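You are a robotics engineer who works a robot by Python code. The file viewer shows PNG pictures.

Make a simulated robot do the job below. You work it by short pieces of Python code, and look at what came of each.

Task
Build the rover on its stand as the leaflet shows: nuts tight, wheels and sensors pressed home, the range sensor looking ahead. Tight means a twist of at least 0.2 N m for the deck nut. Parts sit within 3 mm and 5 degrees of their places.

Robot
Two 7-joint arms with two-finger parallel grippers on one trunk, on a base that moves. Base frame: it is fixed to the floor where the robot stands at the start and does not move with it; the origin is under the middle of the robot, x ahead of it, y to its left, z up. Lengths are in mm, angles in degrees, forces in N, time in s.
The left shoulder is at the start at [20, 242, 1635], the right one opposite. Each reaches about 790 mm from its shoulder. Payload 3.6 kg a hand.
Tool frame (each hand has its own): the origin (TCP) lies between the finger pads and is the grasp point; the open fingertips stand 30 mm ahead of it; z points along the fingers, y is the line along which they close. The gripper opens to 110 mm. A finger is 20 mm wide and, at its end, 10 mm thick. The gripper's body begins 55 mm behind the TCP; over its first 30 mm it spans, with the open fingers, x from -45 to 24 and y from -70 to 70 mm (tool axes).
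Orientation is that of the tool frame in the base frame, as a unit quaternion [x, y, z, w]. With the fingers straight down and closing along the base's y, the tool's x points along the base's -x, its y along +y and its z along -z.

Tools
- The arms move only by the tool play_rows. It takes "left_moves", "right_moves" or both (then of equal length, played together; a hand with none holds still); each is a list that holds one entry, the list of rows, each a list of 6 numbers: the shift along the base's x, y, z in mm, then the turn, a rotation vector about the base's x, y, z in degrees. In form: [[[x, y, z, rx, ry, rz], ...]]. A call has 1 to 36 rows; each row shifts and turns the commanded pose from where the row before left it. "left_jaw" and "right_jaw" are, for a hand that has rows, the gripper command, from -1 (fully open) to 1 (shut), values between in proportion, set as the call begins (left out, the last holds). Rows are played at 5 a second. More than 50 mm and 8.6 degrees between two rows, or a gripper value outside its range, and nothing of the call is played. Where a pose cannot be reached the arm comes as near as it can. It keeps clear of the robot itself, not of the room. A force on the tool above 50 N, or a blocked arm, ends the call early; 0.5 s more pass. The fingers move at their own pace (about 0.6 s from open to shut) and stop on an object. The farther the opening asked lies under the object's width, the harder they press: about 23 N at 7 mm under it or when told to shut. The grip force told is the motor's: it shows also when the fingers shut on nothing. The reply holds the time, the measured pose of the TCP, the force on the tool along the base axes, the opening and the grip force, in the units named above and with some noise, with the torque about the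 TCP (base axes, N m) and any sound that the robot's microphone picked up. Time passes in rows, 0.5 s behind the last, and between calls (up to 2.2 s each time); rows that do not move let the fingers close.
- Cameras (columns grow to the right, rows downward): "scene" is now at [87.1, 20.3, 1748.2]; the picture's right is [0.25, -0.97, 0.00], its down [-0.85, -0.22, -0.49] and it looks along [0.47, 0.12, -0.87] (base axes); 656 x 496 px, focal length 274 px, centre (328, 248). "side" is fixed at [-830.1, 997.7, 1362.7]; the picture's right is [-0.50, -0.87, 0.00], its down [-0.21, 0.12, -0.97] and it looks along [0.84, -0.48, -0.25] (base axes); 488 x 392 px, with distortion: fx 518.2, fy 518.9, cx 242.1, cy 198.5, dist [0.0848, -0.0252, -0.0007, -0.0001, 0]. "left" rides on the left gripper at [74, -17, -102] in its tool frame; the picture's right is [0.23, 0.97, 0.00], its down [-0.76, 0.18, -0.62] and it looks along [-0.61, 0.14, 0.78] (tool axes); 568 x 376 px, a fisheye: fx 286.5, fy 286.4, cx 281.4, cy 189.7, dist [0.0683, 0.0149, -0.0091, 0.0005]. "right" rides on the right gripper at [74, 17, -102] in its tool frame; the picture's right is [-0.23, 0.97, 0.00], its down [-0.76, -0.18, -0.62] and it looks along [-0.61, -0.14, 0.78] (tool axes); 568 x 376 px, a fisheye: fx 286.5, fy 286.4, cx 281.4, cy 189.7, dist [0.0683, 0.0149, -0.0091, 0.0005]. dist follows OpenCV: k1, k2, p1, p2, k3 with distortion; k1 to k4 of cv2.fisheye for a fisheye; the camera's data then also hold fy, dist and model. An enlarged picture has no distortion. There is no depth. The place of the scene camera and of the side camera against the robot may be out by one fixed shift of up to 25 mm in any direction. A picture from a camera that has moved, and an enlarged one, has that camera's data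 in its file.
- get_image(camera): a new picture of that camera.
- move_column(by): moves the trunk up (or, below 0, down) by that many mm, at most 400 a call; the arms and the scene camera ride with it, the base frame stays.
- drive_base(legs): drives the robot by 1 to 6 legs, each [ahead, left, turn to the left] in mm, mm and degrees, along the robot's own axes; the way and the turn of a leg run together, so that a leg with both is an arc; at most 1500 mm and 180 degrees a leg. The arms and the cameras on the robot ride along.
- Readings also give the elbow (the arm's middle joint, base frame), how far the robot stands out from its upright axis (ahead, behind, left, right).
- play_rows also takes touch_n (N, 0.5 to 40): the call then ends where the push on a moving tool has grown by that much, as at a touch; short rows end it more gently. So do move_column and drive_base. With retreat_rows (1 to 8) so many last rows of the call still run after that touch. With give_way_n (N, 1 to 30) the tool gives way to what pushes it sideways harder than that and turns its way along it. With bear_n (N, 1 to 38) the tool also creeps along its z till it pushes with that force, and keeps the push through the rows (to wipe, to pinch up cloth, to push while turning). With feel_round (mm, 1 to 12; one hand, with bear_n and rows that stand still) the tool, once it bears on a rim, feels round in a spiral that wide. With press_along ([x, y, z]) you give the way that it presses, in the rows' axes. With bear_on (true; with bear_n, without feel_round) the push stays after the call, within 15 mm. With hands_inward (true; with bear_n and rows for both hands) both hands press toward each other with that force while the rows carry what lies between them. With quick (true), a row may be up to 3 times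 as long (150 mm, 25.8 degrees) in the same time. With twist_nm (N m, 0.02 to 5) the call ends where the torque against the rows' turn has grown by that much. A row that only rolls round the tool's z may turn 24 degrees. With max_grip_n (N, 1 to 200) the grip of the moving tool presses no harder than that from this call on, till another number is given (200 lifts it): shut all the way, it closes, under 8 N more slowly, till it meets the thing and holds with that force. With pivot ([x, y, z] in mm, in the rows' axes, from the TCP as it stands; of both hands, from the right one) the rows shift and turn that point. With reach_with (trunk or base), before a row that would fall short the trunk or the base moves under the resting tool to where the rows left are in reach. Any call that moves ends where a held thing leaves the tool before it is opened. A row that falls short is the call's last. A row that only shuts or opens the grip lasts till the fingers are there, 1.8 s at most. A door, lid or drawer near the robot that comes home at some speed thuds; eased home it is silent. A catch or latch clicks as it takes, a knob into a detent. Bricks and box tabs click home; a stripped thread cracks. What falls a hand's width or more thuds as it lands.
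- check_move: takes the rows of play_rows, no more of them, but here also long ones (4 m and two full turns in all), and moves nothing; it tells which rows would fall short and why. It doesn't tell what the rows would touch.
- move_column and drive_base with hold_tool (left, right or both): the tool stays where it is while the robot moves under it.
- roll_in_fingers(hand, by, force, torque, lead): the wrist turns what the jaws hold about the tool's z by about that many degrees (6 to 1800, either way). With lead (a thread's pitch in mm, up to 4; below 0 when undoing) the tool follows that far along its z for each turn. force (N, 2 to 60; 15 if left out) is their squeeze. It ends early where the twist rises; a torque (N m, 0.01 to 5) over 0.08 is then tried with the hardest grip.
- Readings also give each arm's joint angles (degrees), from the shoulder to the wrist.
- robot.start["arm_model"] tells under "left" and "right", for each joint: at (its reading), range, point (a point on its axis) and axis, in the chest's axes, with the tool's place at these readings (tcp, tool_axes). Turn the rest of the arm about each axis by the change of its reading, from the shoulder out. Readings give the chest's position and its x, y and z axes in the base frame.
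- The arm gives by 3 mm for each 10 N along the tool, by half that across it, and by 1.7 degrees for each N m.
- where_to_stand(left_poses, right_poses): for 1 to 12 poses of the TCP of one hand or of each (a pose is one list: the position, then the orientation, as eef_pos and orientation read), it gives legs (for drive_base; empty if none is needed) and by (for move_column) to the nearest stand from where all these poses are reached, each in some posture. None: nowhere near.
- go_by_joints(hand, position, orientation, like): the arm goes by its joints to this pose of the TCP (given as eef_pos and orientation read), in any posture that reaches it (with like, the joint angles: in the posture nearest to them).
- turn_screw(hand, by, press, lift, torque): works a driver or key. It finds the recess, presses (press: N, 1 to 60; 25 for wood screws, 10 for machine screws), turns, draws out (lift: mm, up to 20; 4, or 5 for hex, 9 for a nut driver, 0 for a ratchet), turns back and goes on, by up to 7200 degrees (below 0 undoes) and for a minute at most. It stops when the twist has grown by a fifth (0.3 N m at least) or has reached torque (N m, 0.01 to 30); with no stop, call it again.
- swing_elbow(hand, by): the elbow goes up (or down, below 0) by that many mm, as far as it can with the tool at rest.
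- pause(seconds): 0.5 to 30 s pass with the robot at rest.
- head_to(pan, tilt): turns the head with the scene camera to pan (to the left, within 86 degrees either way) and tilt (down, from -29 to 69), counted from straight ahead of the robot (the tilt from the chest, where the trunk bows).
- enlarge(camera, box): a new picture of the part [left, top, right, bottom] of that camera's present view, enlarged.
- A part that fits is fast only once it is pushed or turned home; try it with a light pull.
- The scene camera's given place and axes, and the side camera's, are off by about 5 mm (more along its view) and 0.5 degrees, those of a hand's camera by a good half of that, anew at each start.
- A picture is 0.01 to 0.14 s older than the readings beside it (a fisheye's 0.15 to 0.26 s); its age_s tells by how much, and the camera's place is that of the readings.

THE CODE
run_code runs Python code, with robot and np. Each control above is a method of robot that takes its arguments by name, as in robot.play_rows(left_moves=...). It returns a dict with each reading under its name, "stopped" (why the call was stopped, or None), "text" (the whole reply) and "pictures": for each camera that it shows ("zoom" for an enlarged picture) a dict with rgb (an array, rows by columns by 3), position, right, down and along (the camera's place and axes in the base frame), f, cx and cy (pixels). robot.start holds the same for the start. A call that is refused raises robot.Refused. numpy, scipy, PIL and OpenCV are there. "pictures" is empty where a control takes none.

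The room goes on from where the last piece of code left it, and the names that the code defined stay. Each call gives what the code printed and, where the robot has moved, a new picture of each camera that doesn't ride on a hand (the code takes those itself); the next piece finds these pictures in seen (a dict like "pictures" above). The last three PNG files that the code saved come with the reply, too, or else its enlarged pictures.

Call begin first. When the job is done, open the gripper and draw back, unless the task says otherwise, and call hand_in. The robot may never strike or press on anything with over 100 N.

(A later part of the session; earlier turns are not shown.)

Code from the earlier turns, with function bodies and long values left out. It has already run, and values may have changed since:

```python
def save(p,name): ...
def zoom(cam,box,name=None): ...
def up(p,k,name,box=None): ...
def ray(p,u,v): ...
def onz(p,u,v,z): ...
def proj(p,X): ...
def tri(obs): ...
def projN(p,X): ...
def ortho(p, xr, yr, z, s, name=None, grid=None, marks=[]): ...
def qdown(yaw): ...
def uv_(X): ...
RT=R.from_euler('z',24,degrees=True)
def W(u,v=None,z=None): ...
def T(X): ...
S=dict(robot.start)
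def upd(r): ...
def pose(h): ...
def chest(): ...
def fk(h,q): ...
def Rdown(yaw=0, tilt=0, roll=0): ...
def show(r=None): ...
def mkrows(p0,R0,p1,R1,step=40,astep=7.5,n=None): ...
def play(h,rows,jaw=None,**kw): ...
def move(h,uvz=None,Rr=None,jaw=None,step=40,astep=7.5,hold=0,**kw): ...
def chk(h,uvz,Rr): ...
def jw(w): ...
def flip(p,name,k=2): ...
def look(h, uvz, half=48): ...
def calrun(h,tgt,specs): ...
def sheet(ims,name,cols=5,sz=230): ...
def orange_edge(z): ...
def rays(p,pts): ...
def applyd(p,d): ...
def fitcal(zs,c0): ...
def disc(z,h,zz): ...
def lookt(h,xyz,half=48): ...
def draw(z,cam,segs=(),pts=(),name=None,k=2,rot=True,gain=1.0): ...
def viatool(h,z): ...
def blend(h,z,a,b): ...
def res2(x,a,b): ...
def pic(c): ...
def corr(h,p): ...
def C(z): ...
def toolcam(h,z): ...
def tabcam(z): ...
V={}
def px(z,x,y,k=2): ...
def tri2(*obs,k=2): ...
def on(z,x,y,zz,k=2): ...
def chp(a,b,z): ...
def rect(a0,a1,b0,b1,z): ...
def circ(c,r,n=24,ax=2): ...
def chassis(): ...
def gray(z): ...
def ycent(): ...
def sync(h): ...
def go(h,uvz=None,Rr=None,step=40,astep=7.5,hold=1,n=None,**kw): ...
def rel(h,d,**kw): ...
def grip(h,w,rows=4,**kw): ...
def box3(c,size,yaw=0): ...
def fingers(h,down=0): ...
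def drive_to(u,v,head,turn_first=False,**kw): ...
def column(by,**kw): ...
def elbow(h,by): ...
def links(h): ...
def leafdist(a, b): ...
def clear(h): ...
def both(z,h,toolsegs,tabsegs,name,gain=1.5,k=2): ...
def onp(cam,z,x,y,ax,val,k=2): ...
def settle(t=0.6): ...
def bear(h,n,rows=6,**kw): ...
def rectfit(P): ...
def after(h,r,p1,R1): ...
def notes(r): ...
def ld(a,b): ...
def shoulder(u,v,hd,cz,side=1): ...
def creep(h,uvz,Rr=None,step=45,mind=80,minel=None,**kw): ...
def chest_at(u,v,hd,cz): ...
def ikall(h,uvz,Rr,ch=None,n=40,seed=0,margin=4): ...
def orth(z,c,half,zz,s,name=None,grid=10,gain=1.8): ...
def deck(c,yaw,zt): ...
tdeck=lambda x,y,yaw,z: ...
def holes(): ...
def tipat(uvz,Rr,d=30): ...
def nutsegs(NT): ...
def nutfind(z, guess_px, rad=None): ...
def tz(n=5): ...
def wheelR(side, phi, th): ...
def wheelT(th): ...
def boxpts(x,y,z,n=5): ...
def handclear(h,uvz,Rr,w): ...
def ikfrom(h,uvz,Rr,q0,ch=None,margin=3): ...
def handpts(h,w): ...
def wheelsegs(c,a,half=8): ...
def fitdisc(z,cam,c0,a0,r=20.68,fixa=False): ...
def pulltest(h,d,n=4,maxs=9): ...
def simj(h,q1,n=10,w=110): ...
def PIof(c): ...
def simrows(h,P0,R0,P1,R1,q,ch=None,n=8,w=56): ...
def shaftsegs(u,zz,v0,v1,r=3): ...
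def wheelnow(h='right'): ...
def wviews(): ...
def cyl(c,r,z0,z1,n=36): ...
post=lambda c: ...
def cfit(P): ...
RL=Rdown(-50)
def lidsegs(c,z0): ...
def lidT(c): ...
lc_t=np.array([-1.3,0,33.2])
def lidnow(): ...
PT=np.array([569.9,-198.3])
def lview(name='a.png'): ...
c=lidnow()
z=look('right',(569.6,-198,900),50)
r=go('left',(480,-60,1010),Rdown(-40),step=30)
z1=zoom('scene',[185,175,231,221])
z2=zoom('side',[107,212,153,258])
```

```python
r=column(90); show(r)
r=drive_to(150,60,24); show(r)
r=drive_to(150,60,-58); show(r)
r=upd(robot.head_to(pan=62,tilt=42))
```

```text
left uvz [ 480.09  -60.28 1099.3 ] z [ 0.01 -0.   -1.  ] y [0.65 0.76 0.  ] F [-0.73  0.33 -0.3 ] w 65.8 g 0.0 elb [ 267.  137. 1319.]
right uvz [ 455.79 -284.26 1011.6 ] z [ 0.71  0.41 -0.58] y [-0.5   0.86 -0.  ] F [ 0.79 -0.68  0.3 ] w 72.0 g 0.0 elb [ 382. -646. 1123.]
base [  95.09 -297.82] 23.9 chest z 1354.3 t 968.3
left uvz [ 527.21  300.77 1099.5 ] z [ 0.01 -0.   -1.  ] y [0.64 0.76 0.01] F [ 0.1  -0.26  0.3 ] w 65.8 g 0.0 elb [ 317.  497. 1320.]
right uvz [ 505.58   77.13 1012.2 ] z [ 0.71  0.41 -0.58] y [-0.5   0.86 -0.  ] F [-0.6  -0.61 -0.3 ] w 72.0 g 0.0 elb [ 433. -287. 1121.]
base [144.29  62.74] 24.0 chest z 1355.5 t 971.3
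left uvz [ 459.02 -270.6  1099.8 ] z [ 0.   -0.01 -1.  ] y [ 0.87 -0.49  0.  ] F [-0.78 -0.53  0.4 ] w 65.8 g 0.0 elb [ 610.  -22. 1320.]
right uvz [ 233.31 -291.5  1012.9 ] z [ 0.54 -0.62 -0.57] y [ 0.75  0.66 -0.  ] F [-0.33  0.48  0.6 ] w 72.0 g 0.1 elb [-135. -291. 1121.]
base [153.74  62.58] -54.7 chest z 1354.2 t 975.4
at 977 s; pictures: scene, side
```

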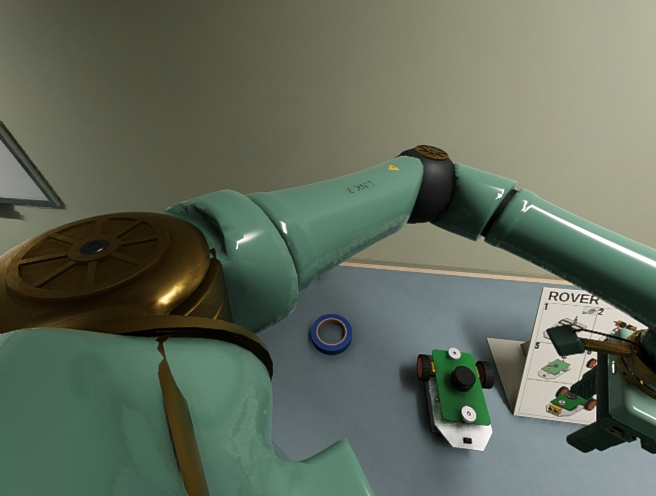

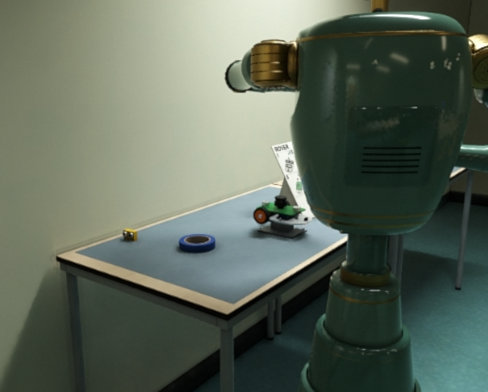

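```python
print(links('left'))
q=np.array(S['left_joint angles']); print(q)
P0,R0=T(pose('left')[0]),pose('left')[1]
ch=chest_at(154,62.6,-54.7,1265)
q=simrows('left',P0-[0,0,90],R0,(680,-20,1010),Rdown(-90),q,ch,n=3,w=66)
q=simrows('left',(680,-20,1010),Rdown(-90),(820,160,960),Rdown(-50,10),q,ch,n=3,w=66)
for P,Rr in [((915,168,840),Rdown(-90)),((915,168,840),Rdown(0,15)),((915,168,840),Rdown(0,25))]:
    print(ikfrom('left',P,Rr,q,ch), ikfrom('left',P,Rr,q,chest_at(166,62.6,-56,1200)))
```

```text
(array([ 367.17,  170.02, 1353.77]), array([ 609.89,  -25.12, 1318.88]), array([ 456.67, -268.93, 1289.69]))
[  85.9   21.3  -93.3   93.9  115.  -101.8   40.5]
0.0 [ 458. -272. 1011.] [  88.   21.  -93.   96.  115. -102.   43.] 0.0 [ 622.  -34. 1228.] [ 458. -271. 1201.] (180, 140)
0.33 [ 532. -188. 1011.] [  89.   41.  -94.  111.  114. -101.   48.] 0.0 [ 676.   62. 1234.] [ 532. -187. 1201.] (180, 134)
0.67 [ 606. -104. 1010.] [  88.   61.  -94.  119.  113. -100.   44.] 0.0 [ 693.  170. 1240.] [ 606. -104. 1200.] (180, 180)
1.0 [ 680.  -20. 1010.] [ 87.  79. -94. 119. 113. -97.  35.] 0.0 [ 677.  265. 1250.] [ 680.  -20. 1200.] (180, 250)
0.0 [ 680.  -20. 1010.] [ 87.  79. -94. 119. 113. -97.  35.] 0.0 [ 677.  265. 1250.] [ 680.  -20. 1200.] (180, 250)
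0.33 [727.  40. 993.] [ 85.  90. -96. 116. 107. -86.  30.] 0.0 [ 652.  321. 1256.] [ 722.   50. 1183.] (162, 309)
0.67 [773. 100. 977.] [ 84.  98. -99. 109. 105. -76.  25.] 0.0 [ 628.  357. 1262.] [ 761.  119. 1165.] (145, 379)
1.0 [820. 160. 960.] [  84.  102. -103.   99.  106.  -66.   20.] 0.0 [ 613.  374. 1264.] [ 799.  185. 1147.] (128, 442)
(array([ 59.,  68., -92.,  41., 129., -67., -51.]), 0.0, array([ 675.,  231., 1178.]), array([ 915.,  168., 1030.])) (array([  76.,   84., -103.,   63.,  124.,  -70.,  -39.]), 0.0, array([ 686.,  276., 1170.]), array([ 915.,  168., 1030.]))
(array([  69.,   77., -110.,   63.,  104.,  -41.,   57.]), 0.0, array([ 672.,  269., 1213.]), array([ 866.,  168., 1024.])) (array([  79.,   91., -108.,   80.,   97.,  -53.,   66.]), 0.0, array([ 670.,  309., 1183.]), array([ 866.,  168., 1024.]))
(array([  65.,   80., -108.,   72.,   75.,  -34.,   80.]), 0.0, array([ 666.,  285., 1216.]), array([ 835.,  168., 1012.])) (array([  80.,   94., -111.,   88.,   75.,  -46.,   82.]), 0.0, array([ 662.,  322., 1186.]), array([ 835.,  168., 1012.]))
at 977 s; pictures: none, as the robot has not moved
```

```python
r=go('left',(680,-20,1100),Rdown(-90),step=35,jaw=jw(100))
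r=column(-90); show(r)
r=go('left',(820,160,960),Rdown(-50,10),step=25); show(r); settle()
flip(pic('left'),'a.png')
z=look('left',(920,168,820),70); V['rg1']=z; draw(z,tabcam(z),[],name='b.png',gain=1.3)
```

```text
left uvz [ 678.22  -20.2  1010.4 ] z [ 0.  0. -1.] y [ 1. -0.  0.] F [-0.37 -0.82  0.4 ] w 100.1 g 0.1 elb [ 671.  267. 1231.]
right uvz [ 233.14 -290.65  923.4 ] z [ 0.54 -0.62 -0.57] y [ 0.75  0.66 -0.  ] F [-0.15  0.4  -0.8 ] w 72.0 g 0.0 elb [-138. -289. 1024.]
base [153.74  62.58] -54.7 chest z 1265.5 t 982.3
left uvz [820.57 160.85 958.1 ] z [ 0.11 -0.14 -0.98] y [0.77 0.64 0.  ] F [-0.36 -0.06  0.3 ] w 100.1 g 0.1 elb [ 618.  356. 1294.]
right uvz [ 233.37 -290.87  923.  ] z [ 0.54 -0.62 -0.58] y [ 0.75  0.66 -0.  ] F [-1.52  0.02 -0.4 ] w 72.0 g 0.0 elb [-135. -288. 1026.]
base [153.74  62.58] -54.7 chest z 1264.8 t 984.8
at 985 s; pictures: scene, side, a.png, b.png
```

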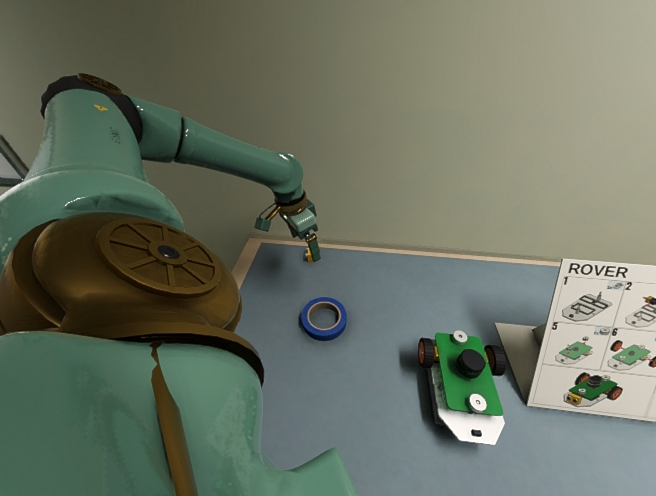

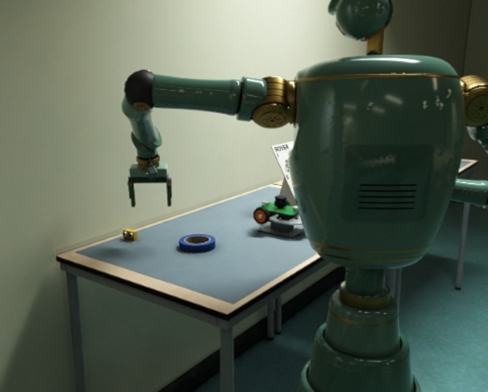

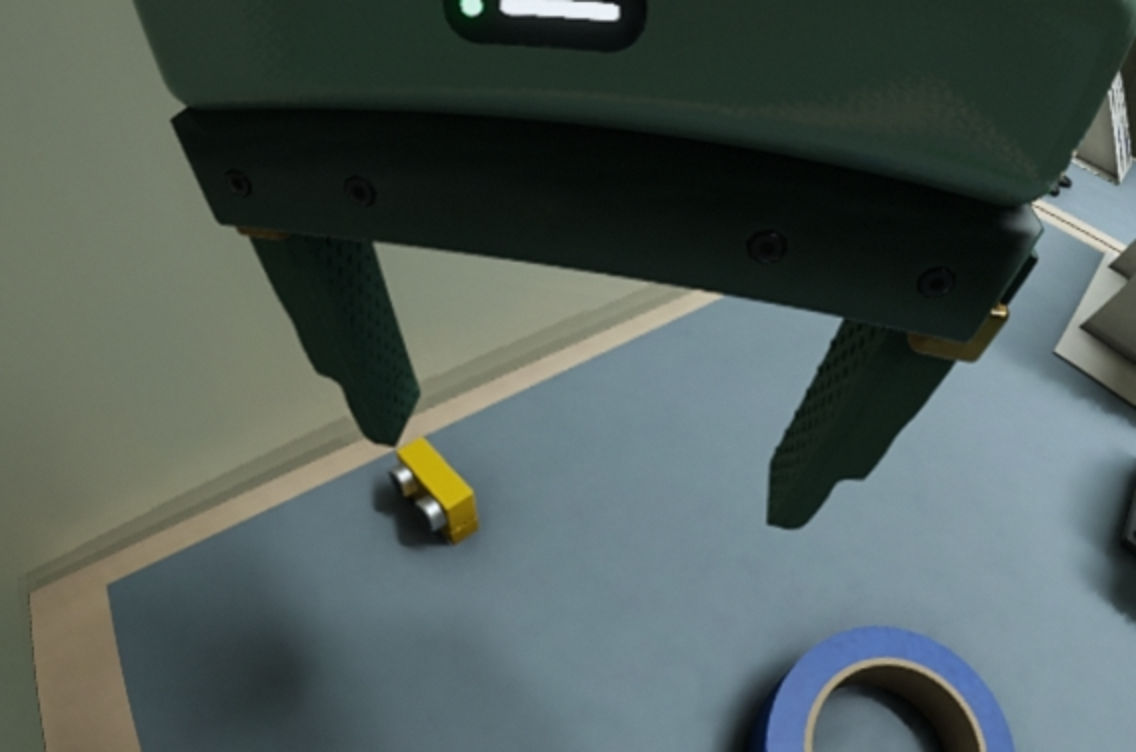

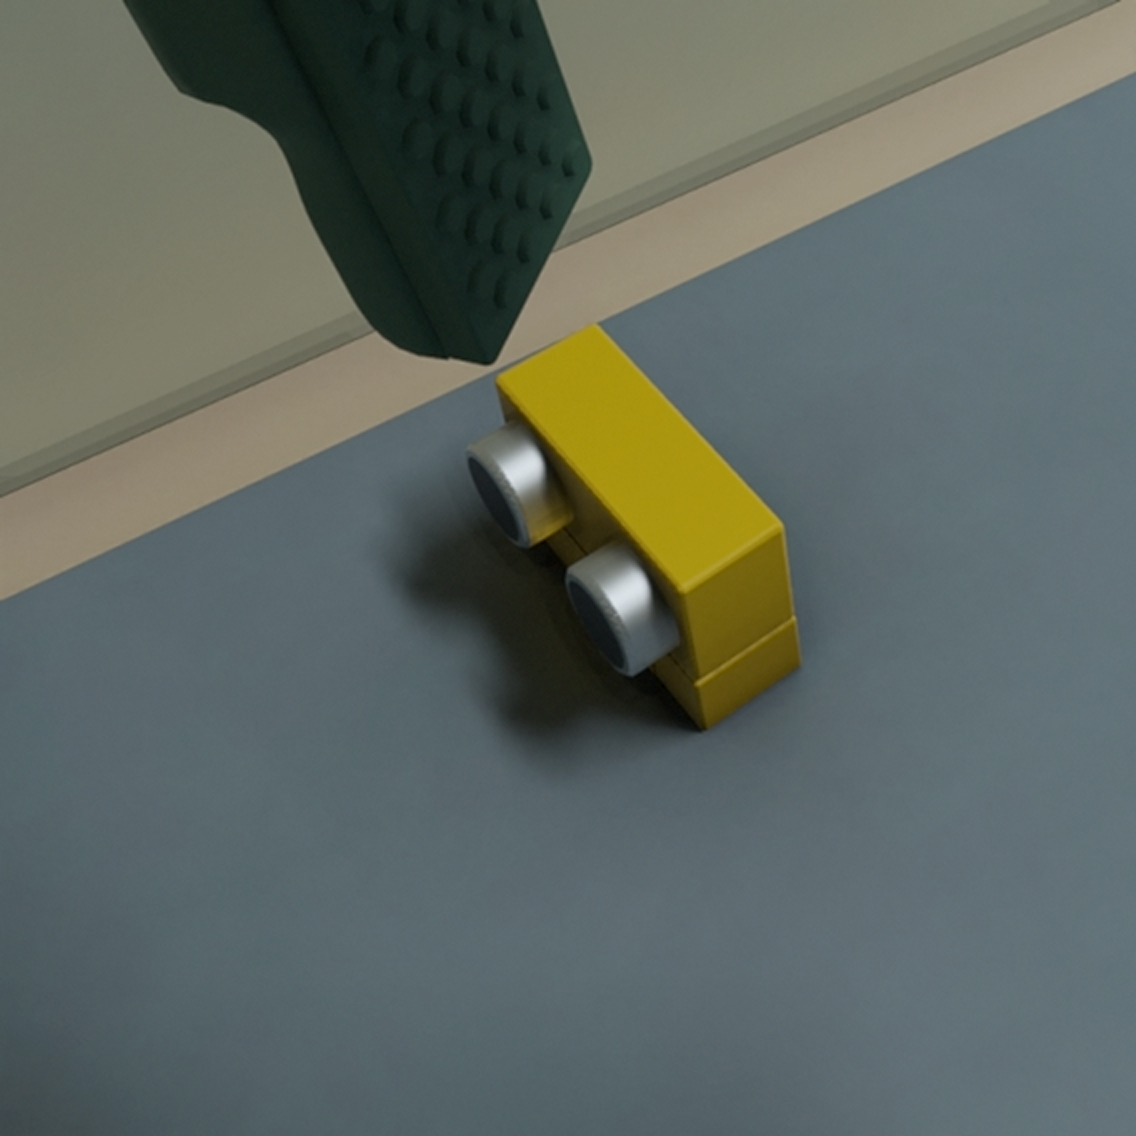

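```python
z=V['rg1']
b1=on(z,705,730,800.5); b2=on(z,801,664,800.5); print('bottom',b1,b2)
for zz in (832,834,836,838):
    print(zz,[on(z,x,y,zz)[:2].round(1).tolist() for x,y in [(682,593),(784,526),(597,322),(495,378)]])
print('edge',[on(z,x,y,800.5).round(1) for x,y in [(0,497),(370,335),(560,250),(1120,3)]])
print('blue edge',[on(z,x,y,800.5).round(1) for x,y in [(0,601),(1136,73)]])
print('wall band top',[on(z,x,y,800.5).round(1) for x,y in [(0,467),(1040,0)]])
```

```text
bottom [897.19 170.14 800.5 ] [898.5  154.76 800.5 ]
832 [[896.8, 170.0], [898.3, 154.9], [943.2, 158.6], [941.8, 174.2]]
834 [[895.4, 170.5], [896.9, 155.5], [941.4, 159.2], [940.0, 174.6]]
836 [[894.1, 171.0], [895.5, 156.1], [939.6, 159.8], [938.3, 175.0]]
838 [[892.7, 171.5], [894.1, 156.8], [937.8, 160.4], [936.5, 175.5]]
edge [array([989.6, 233.9, 800.5]), array([989.1, 179.3, 800.5]), array([989.2, 147.2, 800.5]), array([988.6,  32.5, 800.5])]
blue edge [array([971.4, 238.7, 800.5]), array([970.7,  42.3, 800.5])]
wall band top [array([995.2, 232.4, 800.5]), array([998. ,  44.6, 800.5])]
at 985 s; pictures: none, as the robot has not moved
```

```python
SC=np.array([920.2,164.4]); SY=5.0; RS=Rdown(-90+SY); ey=np.array([np.cos(np.radians(SY)),np.sin(np.radians(SY))])
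def boxsegs(c,a,b,h):
    # c: bottom centre, a,b: half vectors, h: height vector
    c,a,b,h=[np.array(x,float) for x in (c,a,b,h)]; K=[c+a+b,c+a-b,c-a-b,c-a+b]; return [K+K[:1],[k+h for k in K+K[:1]]]+[[k,k+h] for k in K]
def sens(c,yaw,z0): 
    e=np.array([np.cos(np.radians(yaw)),np.sin(np.radians(yaw)),0]); return boxsegs((c[0],c[1],z0),22.5*e,8*np.array([-e[1],e[0],0]),(0,0,32))
HP=SC-16*ey
print(chk('left',(*HP,838),RS))
r=go('left',(870,160,920),RS,step=20,jaw=jw(92)); 
r=go('left',(*HP,890),RS,step=6,touch_n=4); show(r); settle()
z=look('left',(*SC,820),70); V['rg2']=z; draw(z,tabcam(z),sens(SC,SY,800.5),name='a.png',gain=1.3)
flip(pic('left'),'b.png')
pts=T(pose('left')[0])+(RT.inv()*pose('left')[1]).apply(handpts('left',92)); print(pts[:,0].max())
```

```text
every row is in reach
left uvz [904.76 163.1  891.5 ] z [ 0. -0. -1.] y [1.   0.09 0.  ] F [-0.53 -0.2  -0.4 ] w 92.1 g 0.0 elb [ 664.  268. 1207.]
right uvz [ 233.45 -290.68  923.  ] z [ 0.54 -0.62 -0.58] y [ 0.75  0.66 -0.  ] F [-0.11 -0.5  -0.4 ] w 72.0 g 0.0 elb [-137. -290. 1023.]
base [153.74  62.58] -54.7 chest z 1264.8 t 989.4
978.6225889657316
at 990 s; pictures: scene, side, a.png, b.png
```

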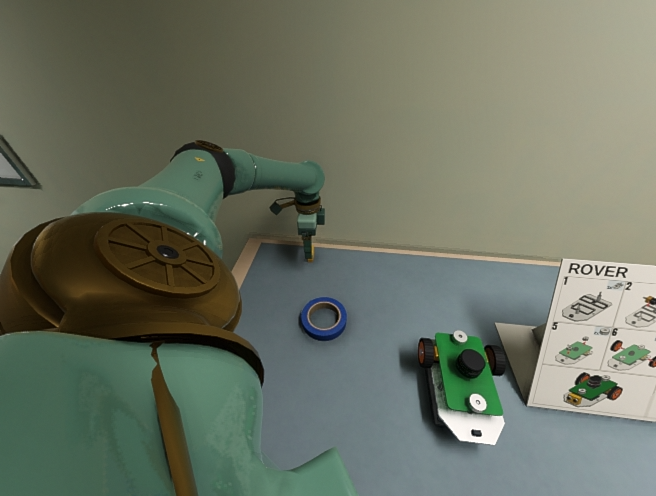

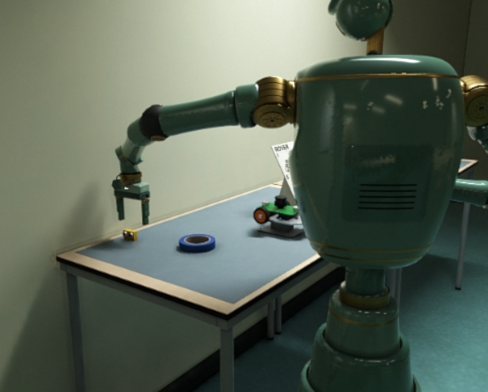

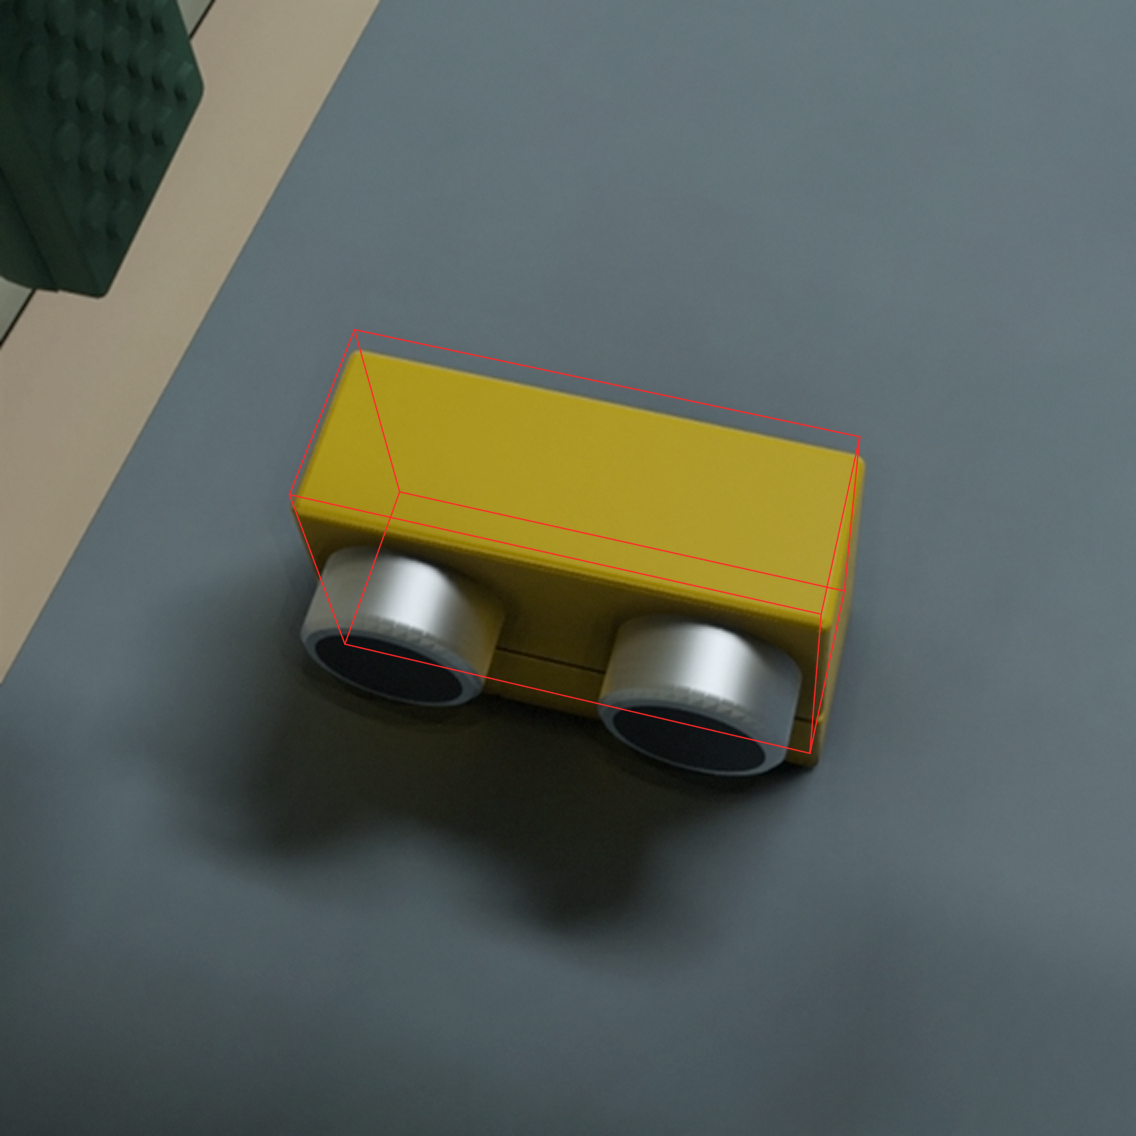

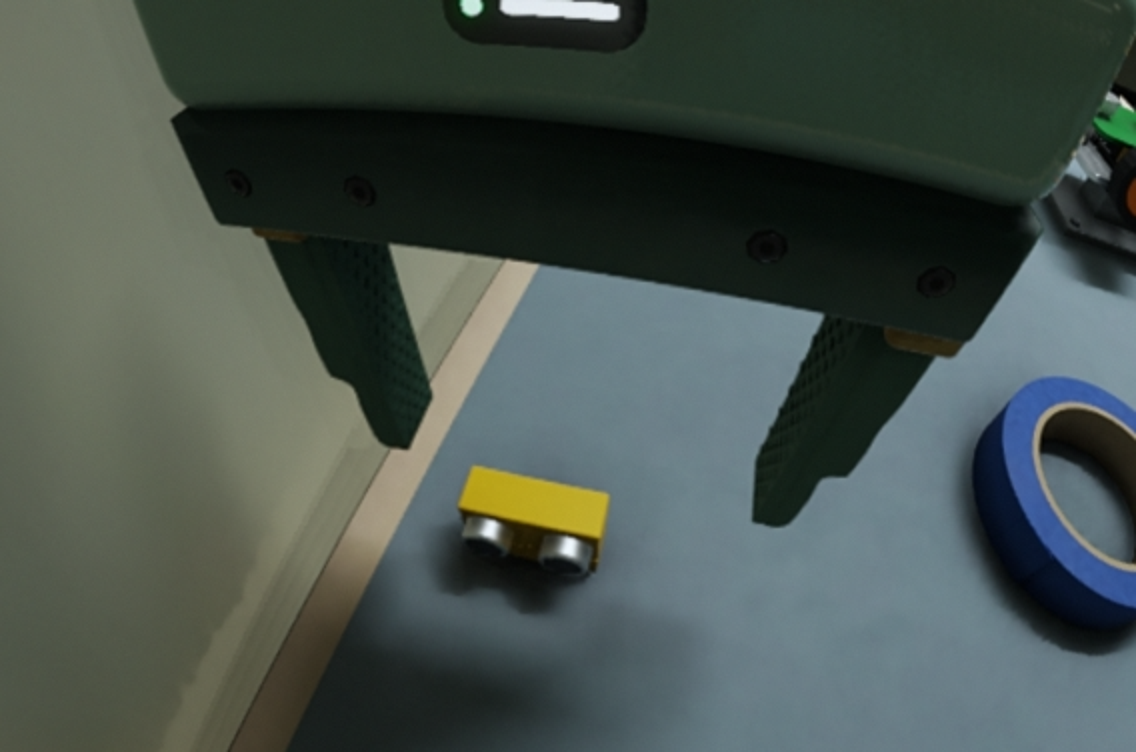

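```python
z=V['rg2']; K=np.array([on(z,x,y,832.5) for x,y in [(354,349),(866,456),(831,629),(292,510)]]); print(K.round(1),K.mean(0)); d=K[0]-K[1]+K[3]-K[2]; SY=np.degrees(np.arctan2(d[1],d[0])); print(SY,np.linalg.norm(d)/2, on(z,817,766,800.5))
SC=K.mean(0)[:2]; RS=Rdown(-90+SY); ey=np.array([np.cos(np.radians(SY)),np.sin(np.radians(SY))]); HP=SC-15.5*ey
r=go('left',(*HP,839),RS,step=4,touch_n=4); show(r); settle()
z=look('left',(*(SC-5*ey),820),85); draw(z,tabcam(z),sens(SC,SY,800.5),name='a.png',gain=1.3)
if not r['stopped']:
    for w in (80,72,64,56): grip('left',w,rows=2)
    z=look('left',(*HP,820),85); draw(z,tabcam(z),sens(HP+5*ey,SY,800.5),name='b.png',gain=1.3)
```

```text
[[942.5 160.2 832.5]
 [897.4 156.  832.5]
 [895.9 171.4 832.5]
 [941.1 175.5 832.5]] [919.24 165.78 832.5 ]
5.267812208133532 45.27825230952598 [896.08 171.34 800.5 ]
left uvz [904.56 164.61 838.3 ] z [ 0. -0. -1.] y [1.   0.09 0.  ] F [-0.48 -0.33 -0.3 ] w 92.1 g 0.1 elb [ 663.  244. 1173.]
right uvz [ 233.45 -290.68  923.  ] z [ 0.54 -0.62 -0.57] y [ 0.75  0.66 -0.  ] F [ 1.02 -0.89 -0.2 ] w 72.0 g 0.1 elb [-137. -289. 1023.]
base [153.74  62.58] -54.7 chest z 1264.8 t 993.0
left width 80.0 grip 0.0 F [-0.59  0.15  0.2 ]
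left width 72.0 grip 0.0 F [-0.23  0.21  0.2 ]
left width 63.6 grip 0.1 F [-0.16  0.62  1.1 ]
left width 56.0 grip 0.1 F [0.28 0.64 0.7 ]
at 997 s; pictures: scene, side, a.png, b.png
```

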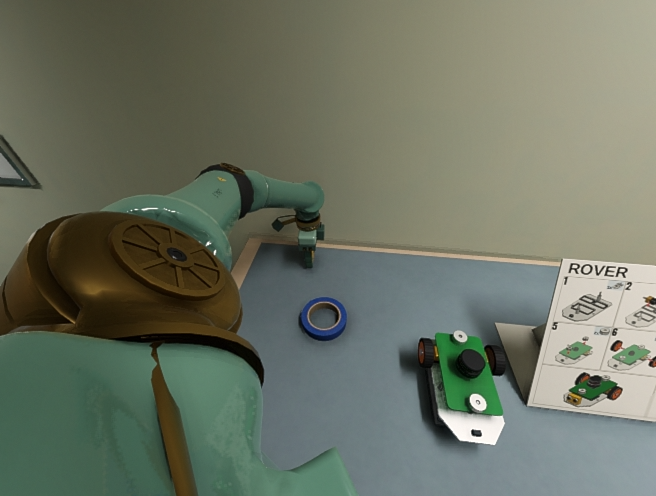

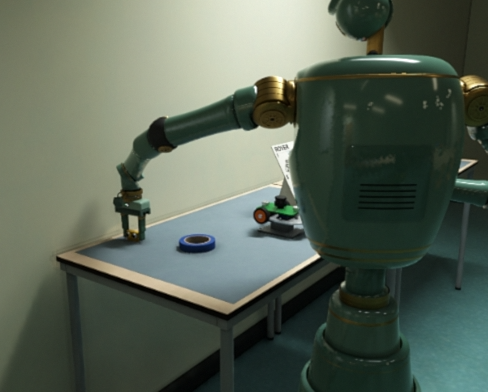

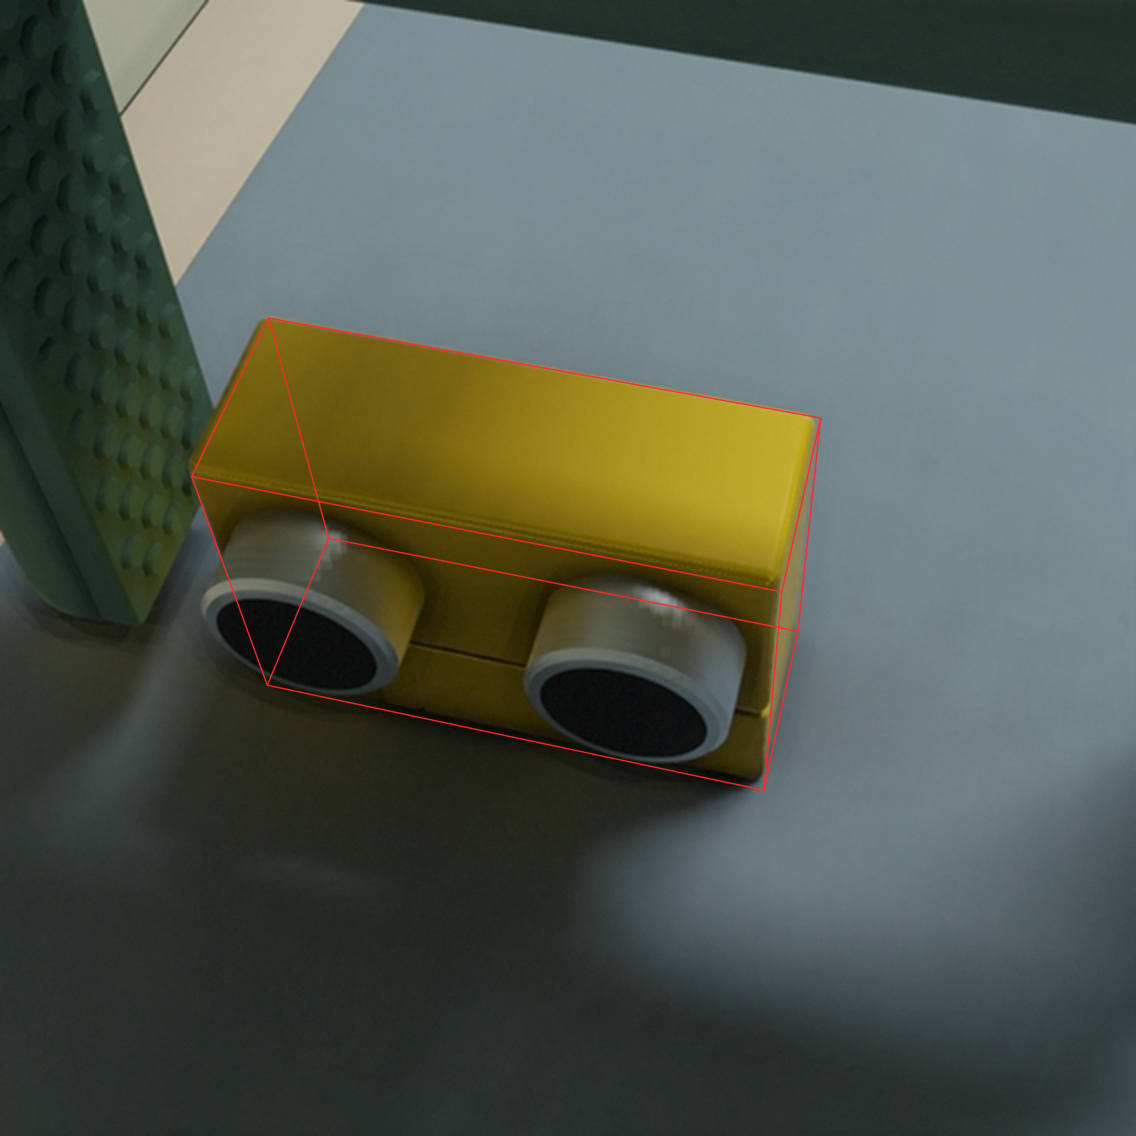

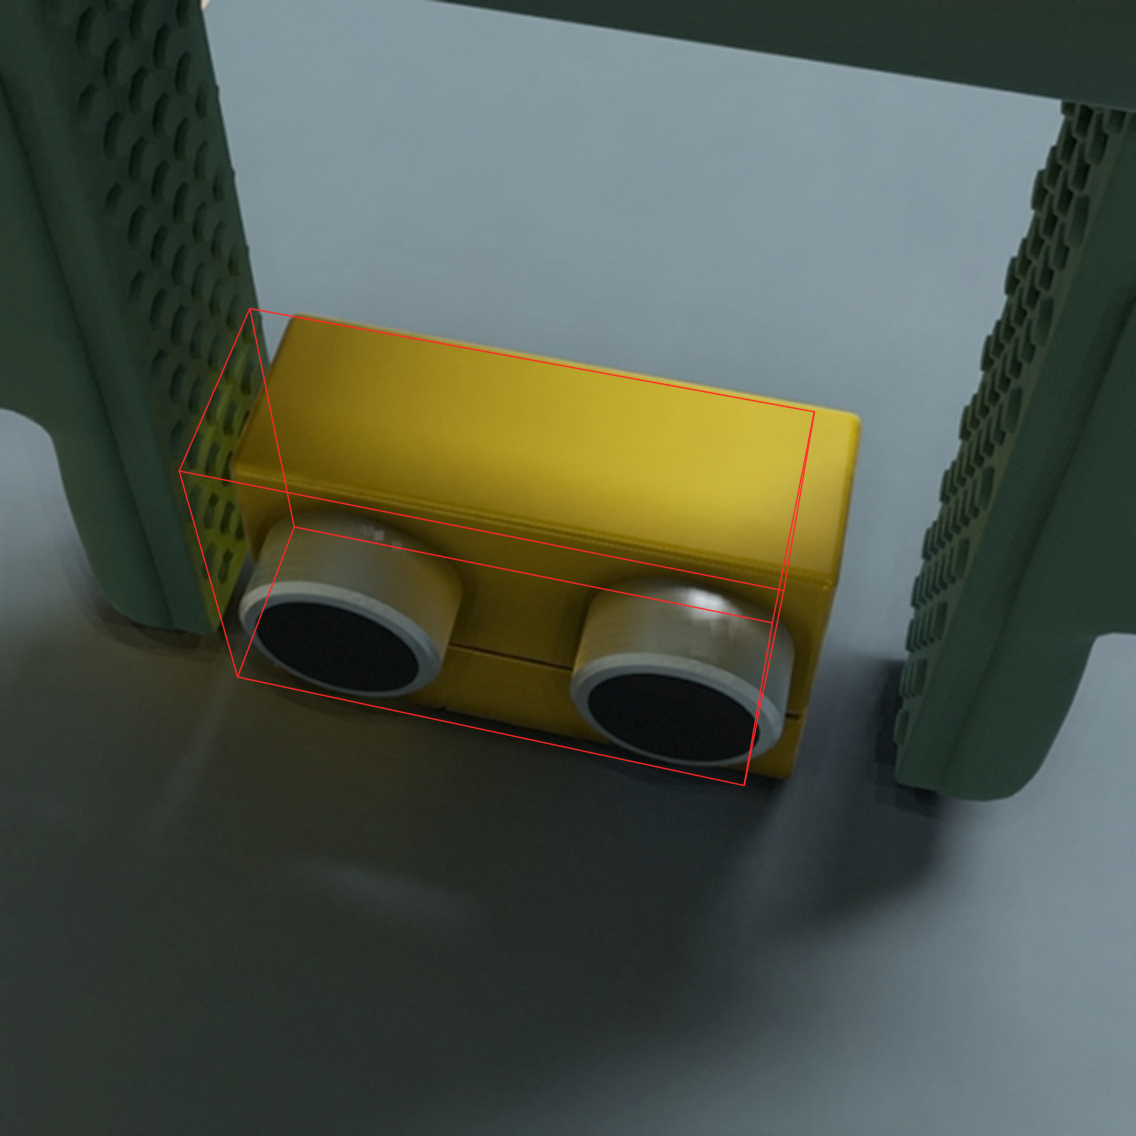

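```python
grip('left',None,rows=5); settle(); PG=pose('left'); print(T(PG[0]))
r=rel('left',[-4,0,15],step=4,touch_n=5); r=rel('left',[-70,0,90],step=20); show(r); settle()
sc_t=np.array([0.0,0,37.8])
def sensT(c): return boxsegs(c,(0,22.6,0),(7.8,0,0),(0,0,-32))
z=lookt('left',(0,0,20),75); V['rgheld']=z; draw(z,toolcam('left',z),sensT(sc_t),name='a.png',gain=1.3)
```

```text
left width 45.3 grip 22.7 F [-0.36 -0.06  1.3 ]
[904.23 163.88 838.7 ]
left uvz [831.77 163.64 944.2 ] z [ 0.  0. -1.] y [1.   0.09 0.  ] F [-1.03  1.12 -1.  ] w 45.3 g 23.2 elb [ 635.  331. 1272.]
right uvz [ 233.32 -290.73  923.  ] z [ 0.54 -0.62 -0.57] y [ 0.75  0.66 -0.  ] F [-0.63 -0.92  0.7 ] w 72.0 g 0.2 elb [-134. -288. 1028.]
base [153.74  62.58] -54.7 chest z 1264.8 t 1002.5
at 1003 s; pictures: scene, side, a.png
```

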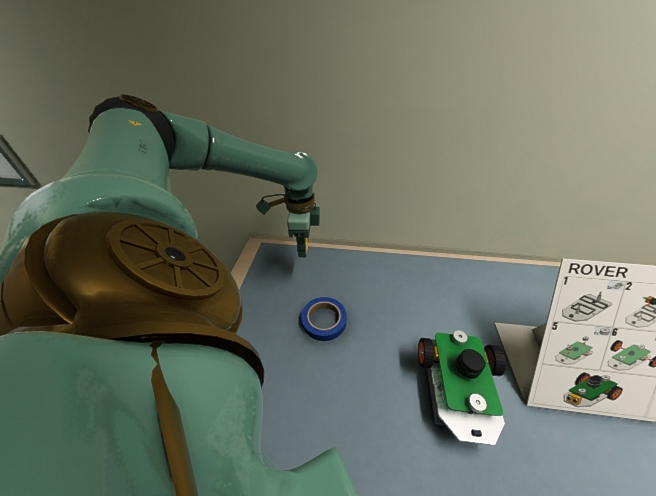

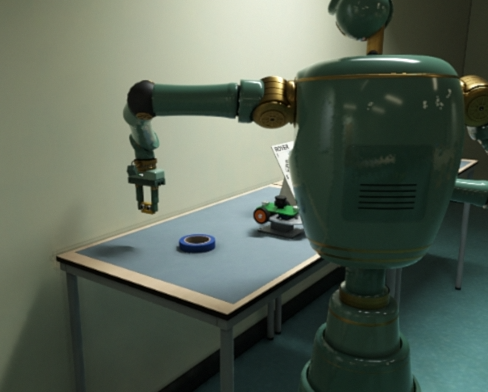

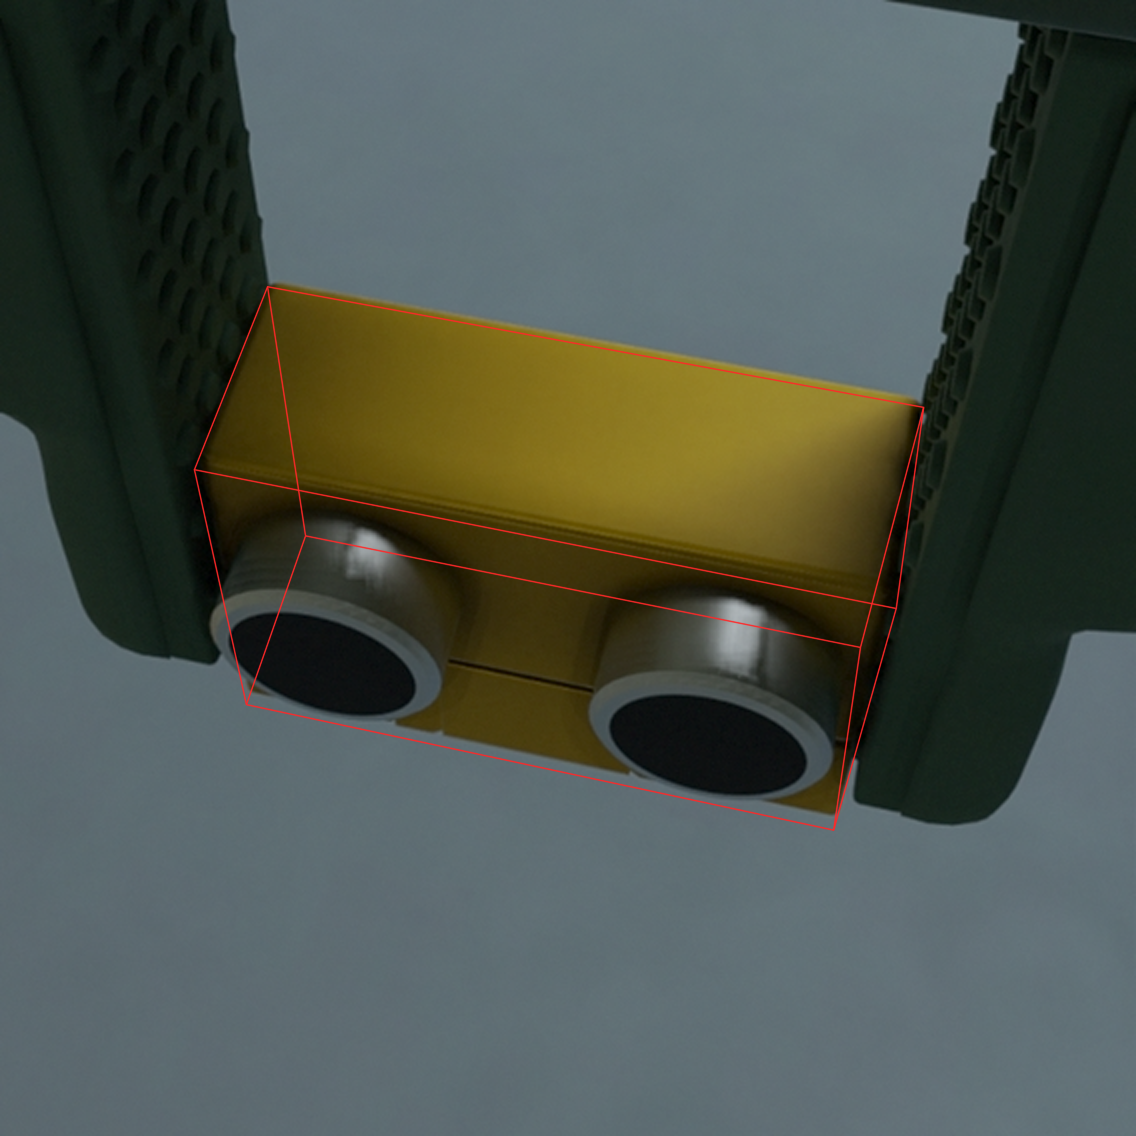

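```python
sc_t=np.array([-0.6,0,37.5])
ql=np.array([80,30,-85,100,105,-100,70.]); qr=np.array(S['right_joint angles']); print(qr)
for st in [(95,-298,24),(60,-280,10),(40,-260,0),(80,-230,0),(40,-330,15),(100,-200,-10)]:
    ch=chest_at(*st,1265); print(st)
    print('  L',ikfrom('left',(471.7,-198,893),Rdown(0),ql,ch))
    for P,Rr in [((440,-310,880),Rdown(60,55)),((425,-290,880),Rdown(45,55))]:
        print('  R',ikfrom('right',P,Rr,qr,ch),handclear('right',P,Rr,72))
```

```text
[  18.9   42.9  -74.3  136.   121.8   97.4 -134.2]
(95, -298, 24)
  L (array([ 71.,   1., -95.,  83.,  97., -99.,  91.]), 0.0, array([ 310.,   37., 1134.]), array([ 472., -198., 1083.]))
  R (array([  23.,   61.,  -80.,  130.,  140.,   47., -118.]), 0.0, array([ 396., -711., 1098.]), array([ 362., -445.,  989.])) (54, 80)
  R (array([  18.,   50.,  -80.,  131.,  127.,   73., -123.]), 0.0, array([ 378., -676., 1048.]), array([ 315., -400.,  989.])) (54, 98)
(60, -280, 10)
  L (array([ 72.,  12., -93.,  87.,  97., -97.,  97.]), 0.0, array([ 340.,   54., 1139.]), array([ 472., -198., 1083.]))
  R (array([  49.,   52.,  -96.,  120.,  161.,   34., -123.]), 0.0, array([ 333., -708., 1106.]), array([ 362., -445.,  989.])) (54, 80)
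  R (array([  30.,   44.,  -80.,  123.,  149.,   57., -131.]), 0.0, array([ 289., -683., 1044.]), array([ 315., -400.,  989.])) (54, 98)
(40, -260, 0)
  L (array([ 72.,  20., -93.,  92.,  97., -96., 103.]), 0.0, array([ 366.,   65., 1143.]), array([ 472., -198., 1083.]))
  R (array([  69.,   41., -114.,  110.,  161.,   24., -108.]), 0.0, array([ 311., -685., 1142.]), array([ 362., -445.,  989.])) (54, 80)
  R (array([  43.,   39.,  -88.,  116.,  161.,   48., -132.]), 0.0, array([ 250., -673., 1058.]), array([ 315., -400.,  989.])) (54, 98)
(80, -230, 0)
  L (array([ 71.,  17., -95.,  97.,  96., -98., 112.]), 0.0, array([ 408.,   79., 1138.]), array([ 472., -198., 1083.]))
  R (array([  61.,   50., -109.,  118.,  161.,   25., -117.]), 0.0, array([ 308., -691., 1131.]), array([ 362., -445.,  989.])) (54, 80)
  R (array([  34.,   46.,  -84.,  123.,  156.,   48., -134.]), 0.0, array([ 248., -673., 1057.]), array([ 315., -400.,  989.])) (54, 98)
(40, -330, 15)
  L (array([ 72.,  11., -92.,  80.,  98., -97.,  86.]), 0.0, array([ 293.,   22., 1141.]), array([ 472., -198., 1083.]))
  R (array([  47.,   48.,  -93.,  117.,  161.,   40., -124.]), 0.0, array([ 353., -715., 1093.]), array([ 362., -445.,  989.])) (54, 80)
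  R (array([  30.,   39.,  -78.,  119.,  148.,   63., -132.]), 0.0, array([ 307., -686., 1030.]), array([ 315., -400.,  989.])) (54, 98)
(100, -200, -10)
  L (array([ 70.,  25., -96., 107.,  94., -98., 125.]), 0.0, array([ 472.,   87., 1137.]), array([ 472., -198., 1083.]))
  R (array([  70.,   43., -118.,  114.,  161.,   18., -111.]), 0.0, array([ 285., -675., 1147.]), array([ 362., -445.,  989.])) (54, 80)
  R (array([  46.,   43.,  -96.,  121.,  161.,   41., -132.]), 0.0, array([ 230., -663., 1075.]), array([ 315., -400.,  989.])) (54, 98)
at 1003 s; pictures: none, as the robot has not moved
```

```python
r=go('left',(680,-20,1010),Rdown(-85),step=30); r=go('left',(500,-170,1010),Rdown(-80),step=30); show(r)
r=column(90)
r=drive_to(154,62.6,24); show(r)
r=drive_to(95,-298,24); show(r)
r=upd(robot.head_to(pan=-15,tilt=52)); print(S['left_joint angles'],S['right_joint angles'])
```

```text
left uvz [ 500.13 -169.91 1010.3 ] z [-0.  0. -1.] y [ 0.99  0.17 -0.  ] F [ 0.84  0.17 -0.1 ] w 45.3 g 23.1 elb [ 664.   69. 1180.]
right uvz [ 233.58 -290.63  923.  ] z [ 0.54 -0.62 -0.58] y [ 0.75  0.66 -0.  ] F [-0.05 -0.85 -0.7 ] w 72.0 g 0.1 elb [-135. -284. 1027.]
base [153.78  62.67] -54.7 chest z 1267.0 t 1007.8
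left uvz [ 446.7   353.25 1100.1 ] z [-0.01 -0.   -1.  ] y [ 0.03  1.   -0.01] F [ 0.07 -0.58  0.1 ] w 45.3 g 22.8 elb [ 251.  560. 1334.]
right uvz [ 510.99   67.39 1012.5 ] z [ 0.71  0.4  -0.57] y [-0.49  0.87 -0.  ] F [-1.49  0.34  0.  ] w 72.0 g 0.0 elb [ 425. -291. 1118.]
base [151.38  57.5 ] 23.5 chest z 1354.7 t 1013.1
left uvz [ 395.41    2.27 1100.5 ] z [-0.01 -0.   -1.  ] y [ 0.03  1.   -0.01] F [-0.52 -0.43  0.5 ] w 45.3 g 23.3 elb [ 200.  211. 1332.]
right uvz [ 460.42 -281.72 1012.7 ] z [ 0.71  0.4  -0.57] y [-0.49  0.87 -0.  ] F [0.94 0.89 0.  ] w 72.0 g 0.1 elb [ 378. -646. 1120.]
base [ 100.74 -293.23] 23.3 chest z 1355.0 t 1016.6
[88.6, 40.4, -97.7, 115.3, 113.7, -98.8, 80.5] [18.5, 42.6, -73.3, 134.2, 125.5, 95.7, -133.8]
at 1019 s; pictures: scene, side
```

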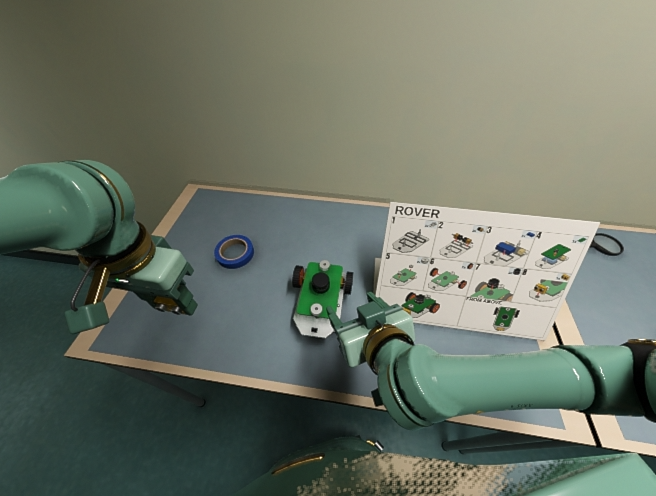

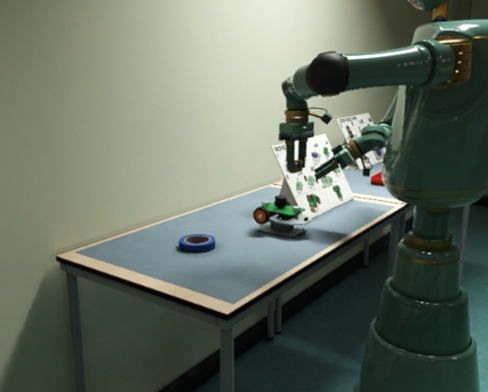

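```python
RW2=Rdown(62,55)
r=go('right',(438,-325,985),RW2,step=15,astep=6); r=column(-90); show(r)
r=go('right',(438,-325,882),RW2,step=6,touch_n=5); clear('right')
R0=Rdown(0); PEG=np.array([471.7,-198.3])
def sensnow():
    P,Rr=pose('left'); return T(P+Rr.apply(sc_t))
def pegsegs(c=PEG): return boxsegs((c[0],c[1],855),(4,0,0),(0,7,0),(0,0,12))
def sensW():
    P,Rr=pose('left'); return [[T(P+Rr.apply(p)) for p in s] for s in sensT(sc_t)]
r=go('left',(450,-198,975),R0,step=30)
r=go('left',np.r_[PEG,898]-T(R0.apply(sc_t)),R0,step=8,touch_n=5); show(r); settle(); print(sensnow())
z=look('right',(472,-198,882),50); V['sr1']=z; draw(z,tabcam(z),sensW()+pegsegs(),name='a.png',gain=1.6)
z=look('left',(472,-198,880),75); V['sl1']=z; both(z,'left',sensT(sc_t),pegsegs(),'b.png')
```

```text
left uvz [ 395.64    3.04 1009.2 ] z [-0.01 -0.   -1.  ] y [ 0.03  1.   -0.  ] F [ 0.53 -0.78  0.3 ] w 45.3 g 22.8 elb [ 211.  218. 1265.]
right uvz [ 437.03 -327.36  895.8 ] z [ 0.39  0.72 -0.57] y [-0.88  0.47  0.  ] F [ 0.15 -0.4  -0.1 ] w 72.0 g 0.0 elb [ 411. -719. 1128.]
base [ 100.74 -293.23] 23.3 chest z 1266.5 t 1022.5
right shoulder [ 243. -494. 1265.] elbow [ 411. -716. 1121.] wrist [ 364. -462.  991.] leaf dist upper/fore/hand 279 256 138 [29.5, 65.0, -90.2, 131.4, 134.3, 44.8, -110.9]
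left uvz [ 470.88 -197.5   935.8 ] z [ 0.  0. -1.] y [-0.  1.  0.] F [-0.47  0.43  0.3 ] w 45.3 g 23.2 elb [ 343.   45. 1213.]
right uvz [ 437.62 -324.33  882.1 ] z [ 0.38  0.72 -0.57] y [-0.88  0.47  0.  ] F [-0.03  0.67  0.  ] w 72.0 g 0.1 elb [ 410. -718. 1118.]
base [ 100.74 -293.23] 23.3 chest z 1267.4 t 1028.5
[ 471.36 -197.67  898.4 ]
at 1029 s; pictures: scene, side, a.png, b.png
```

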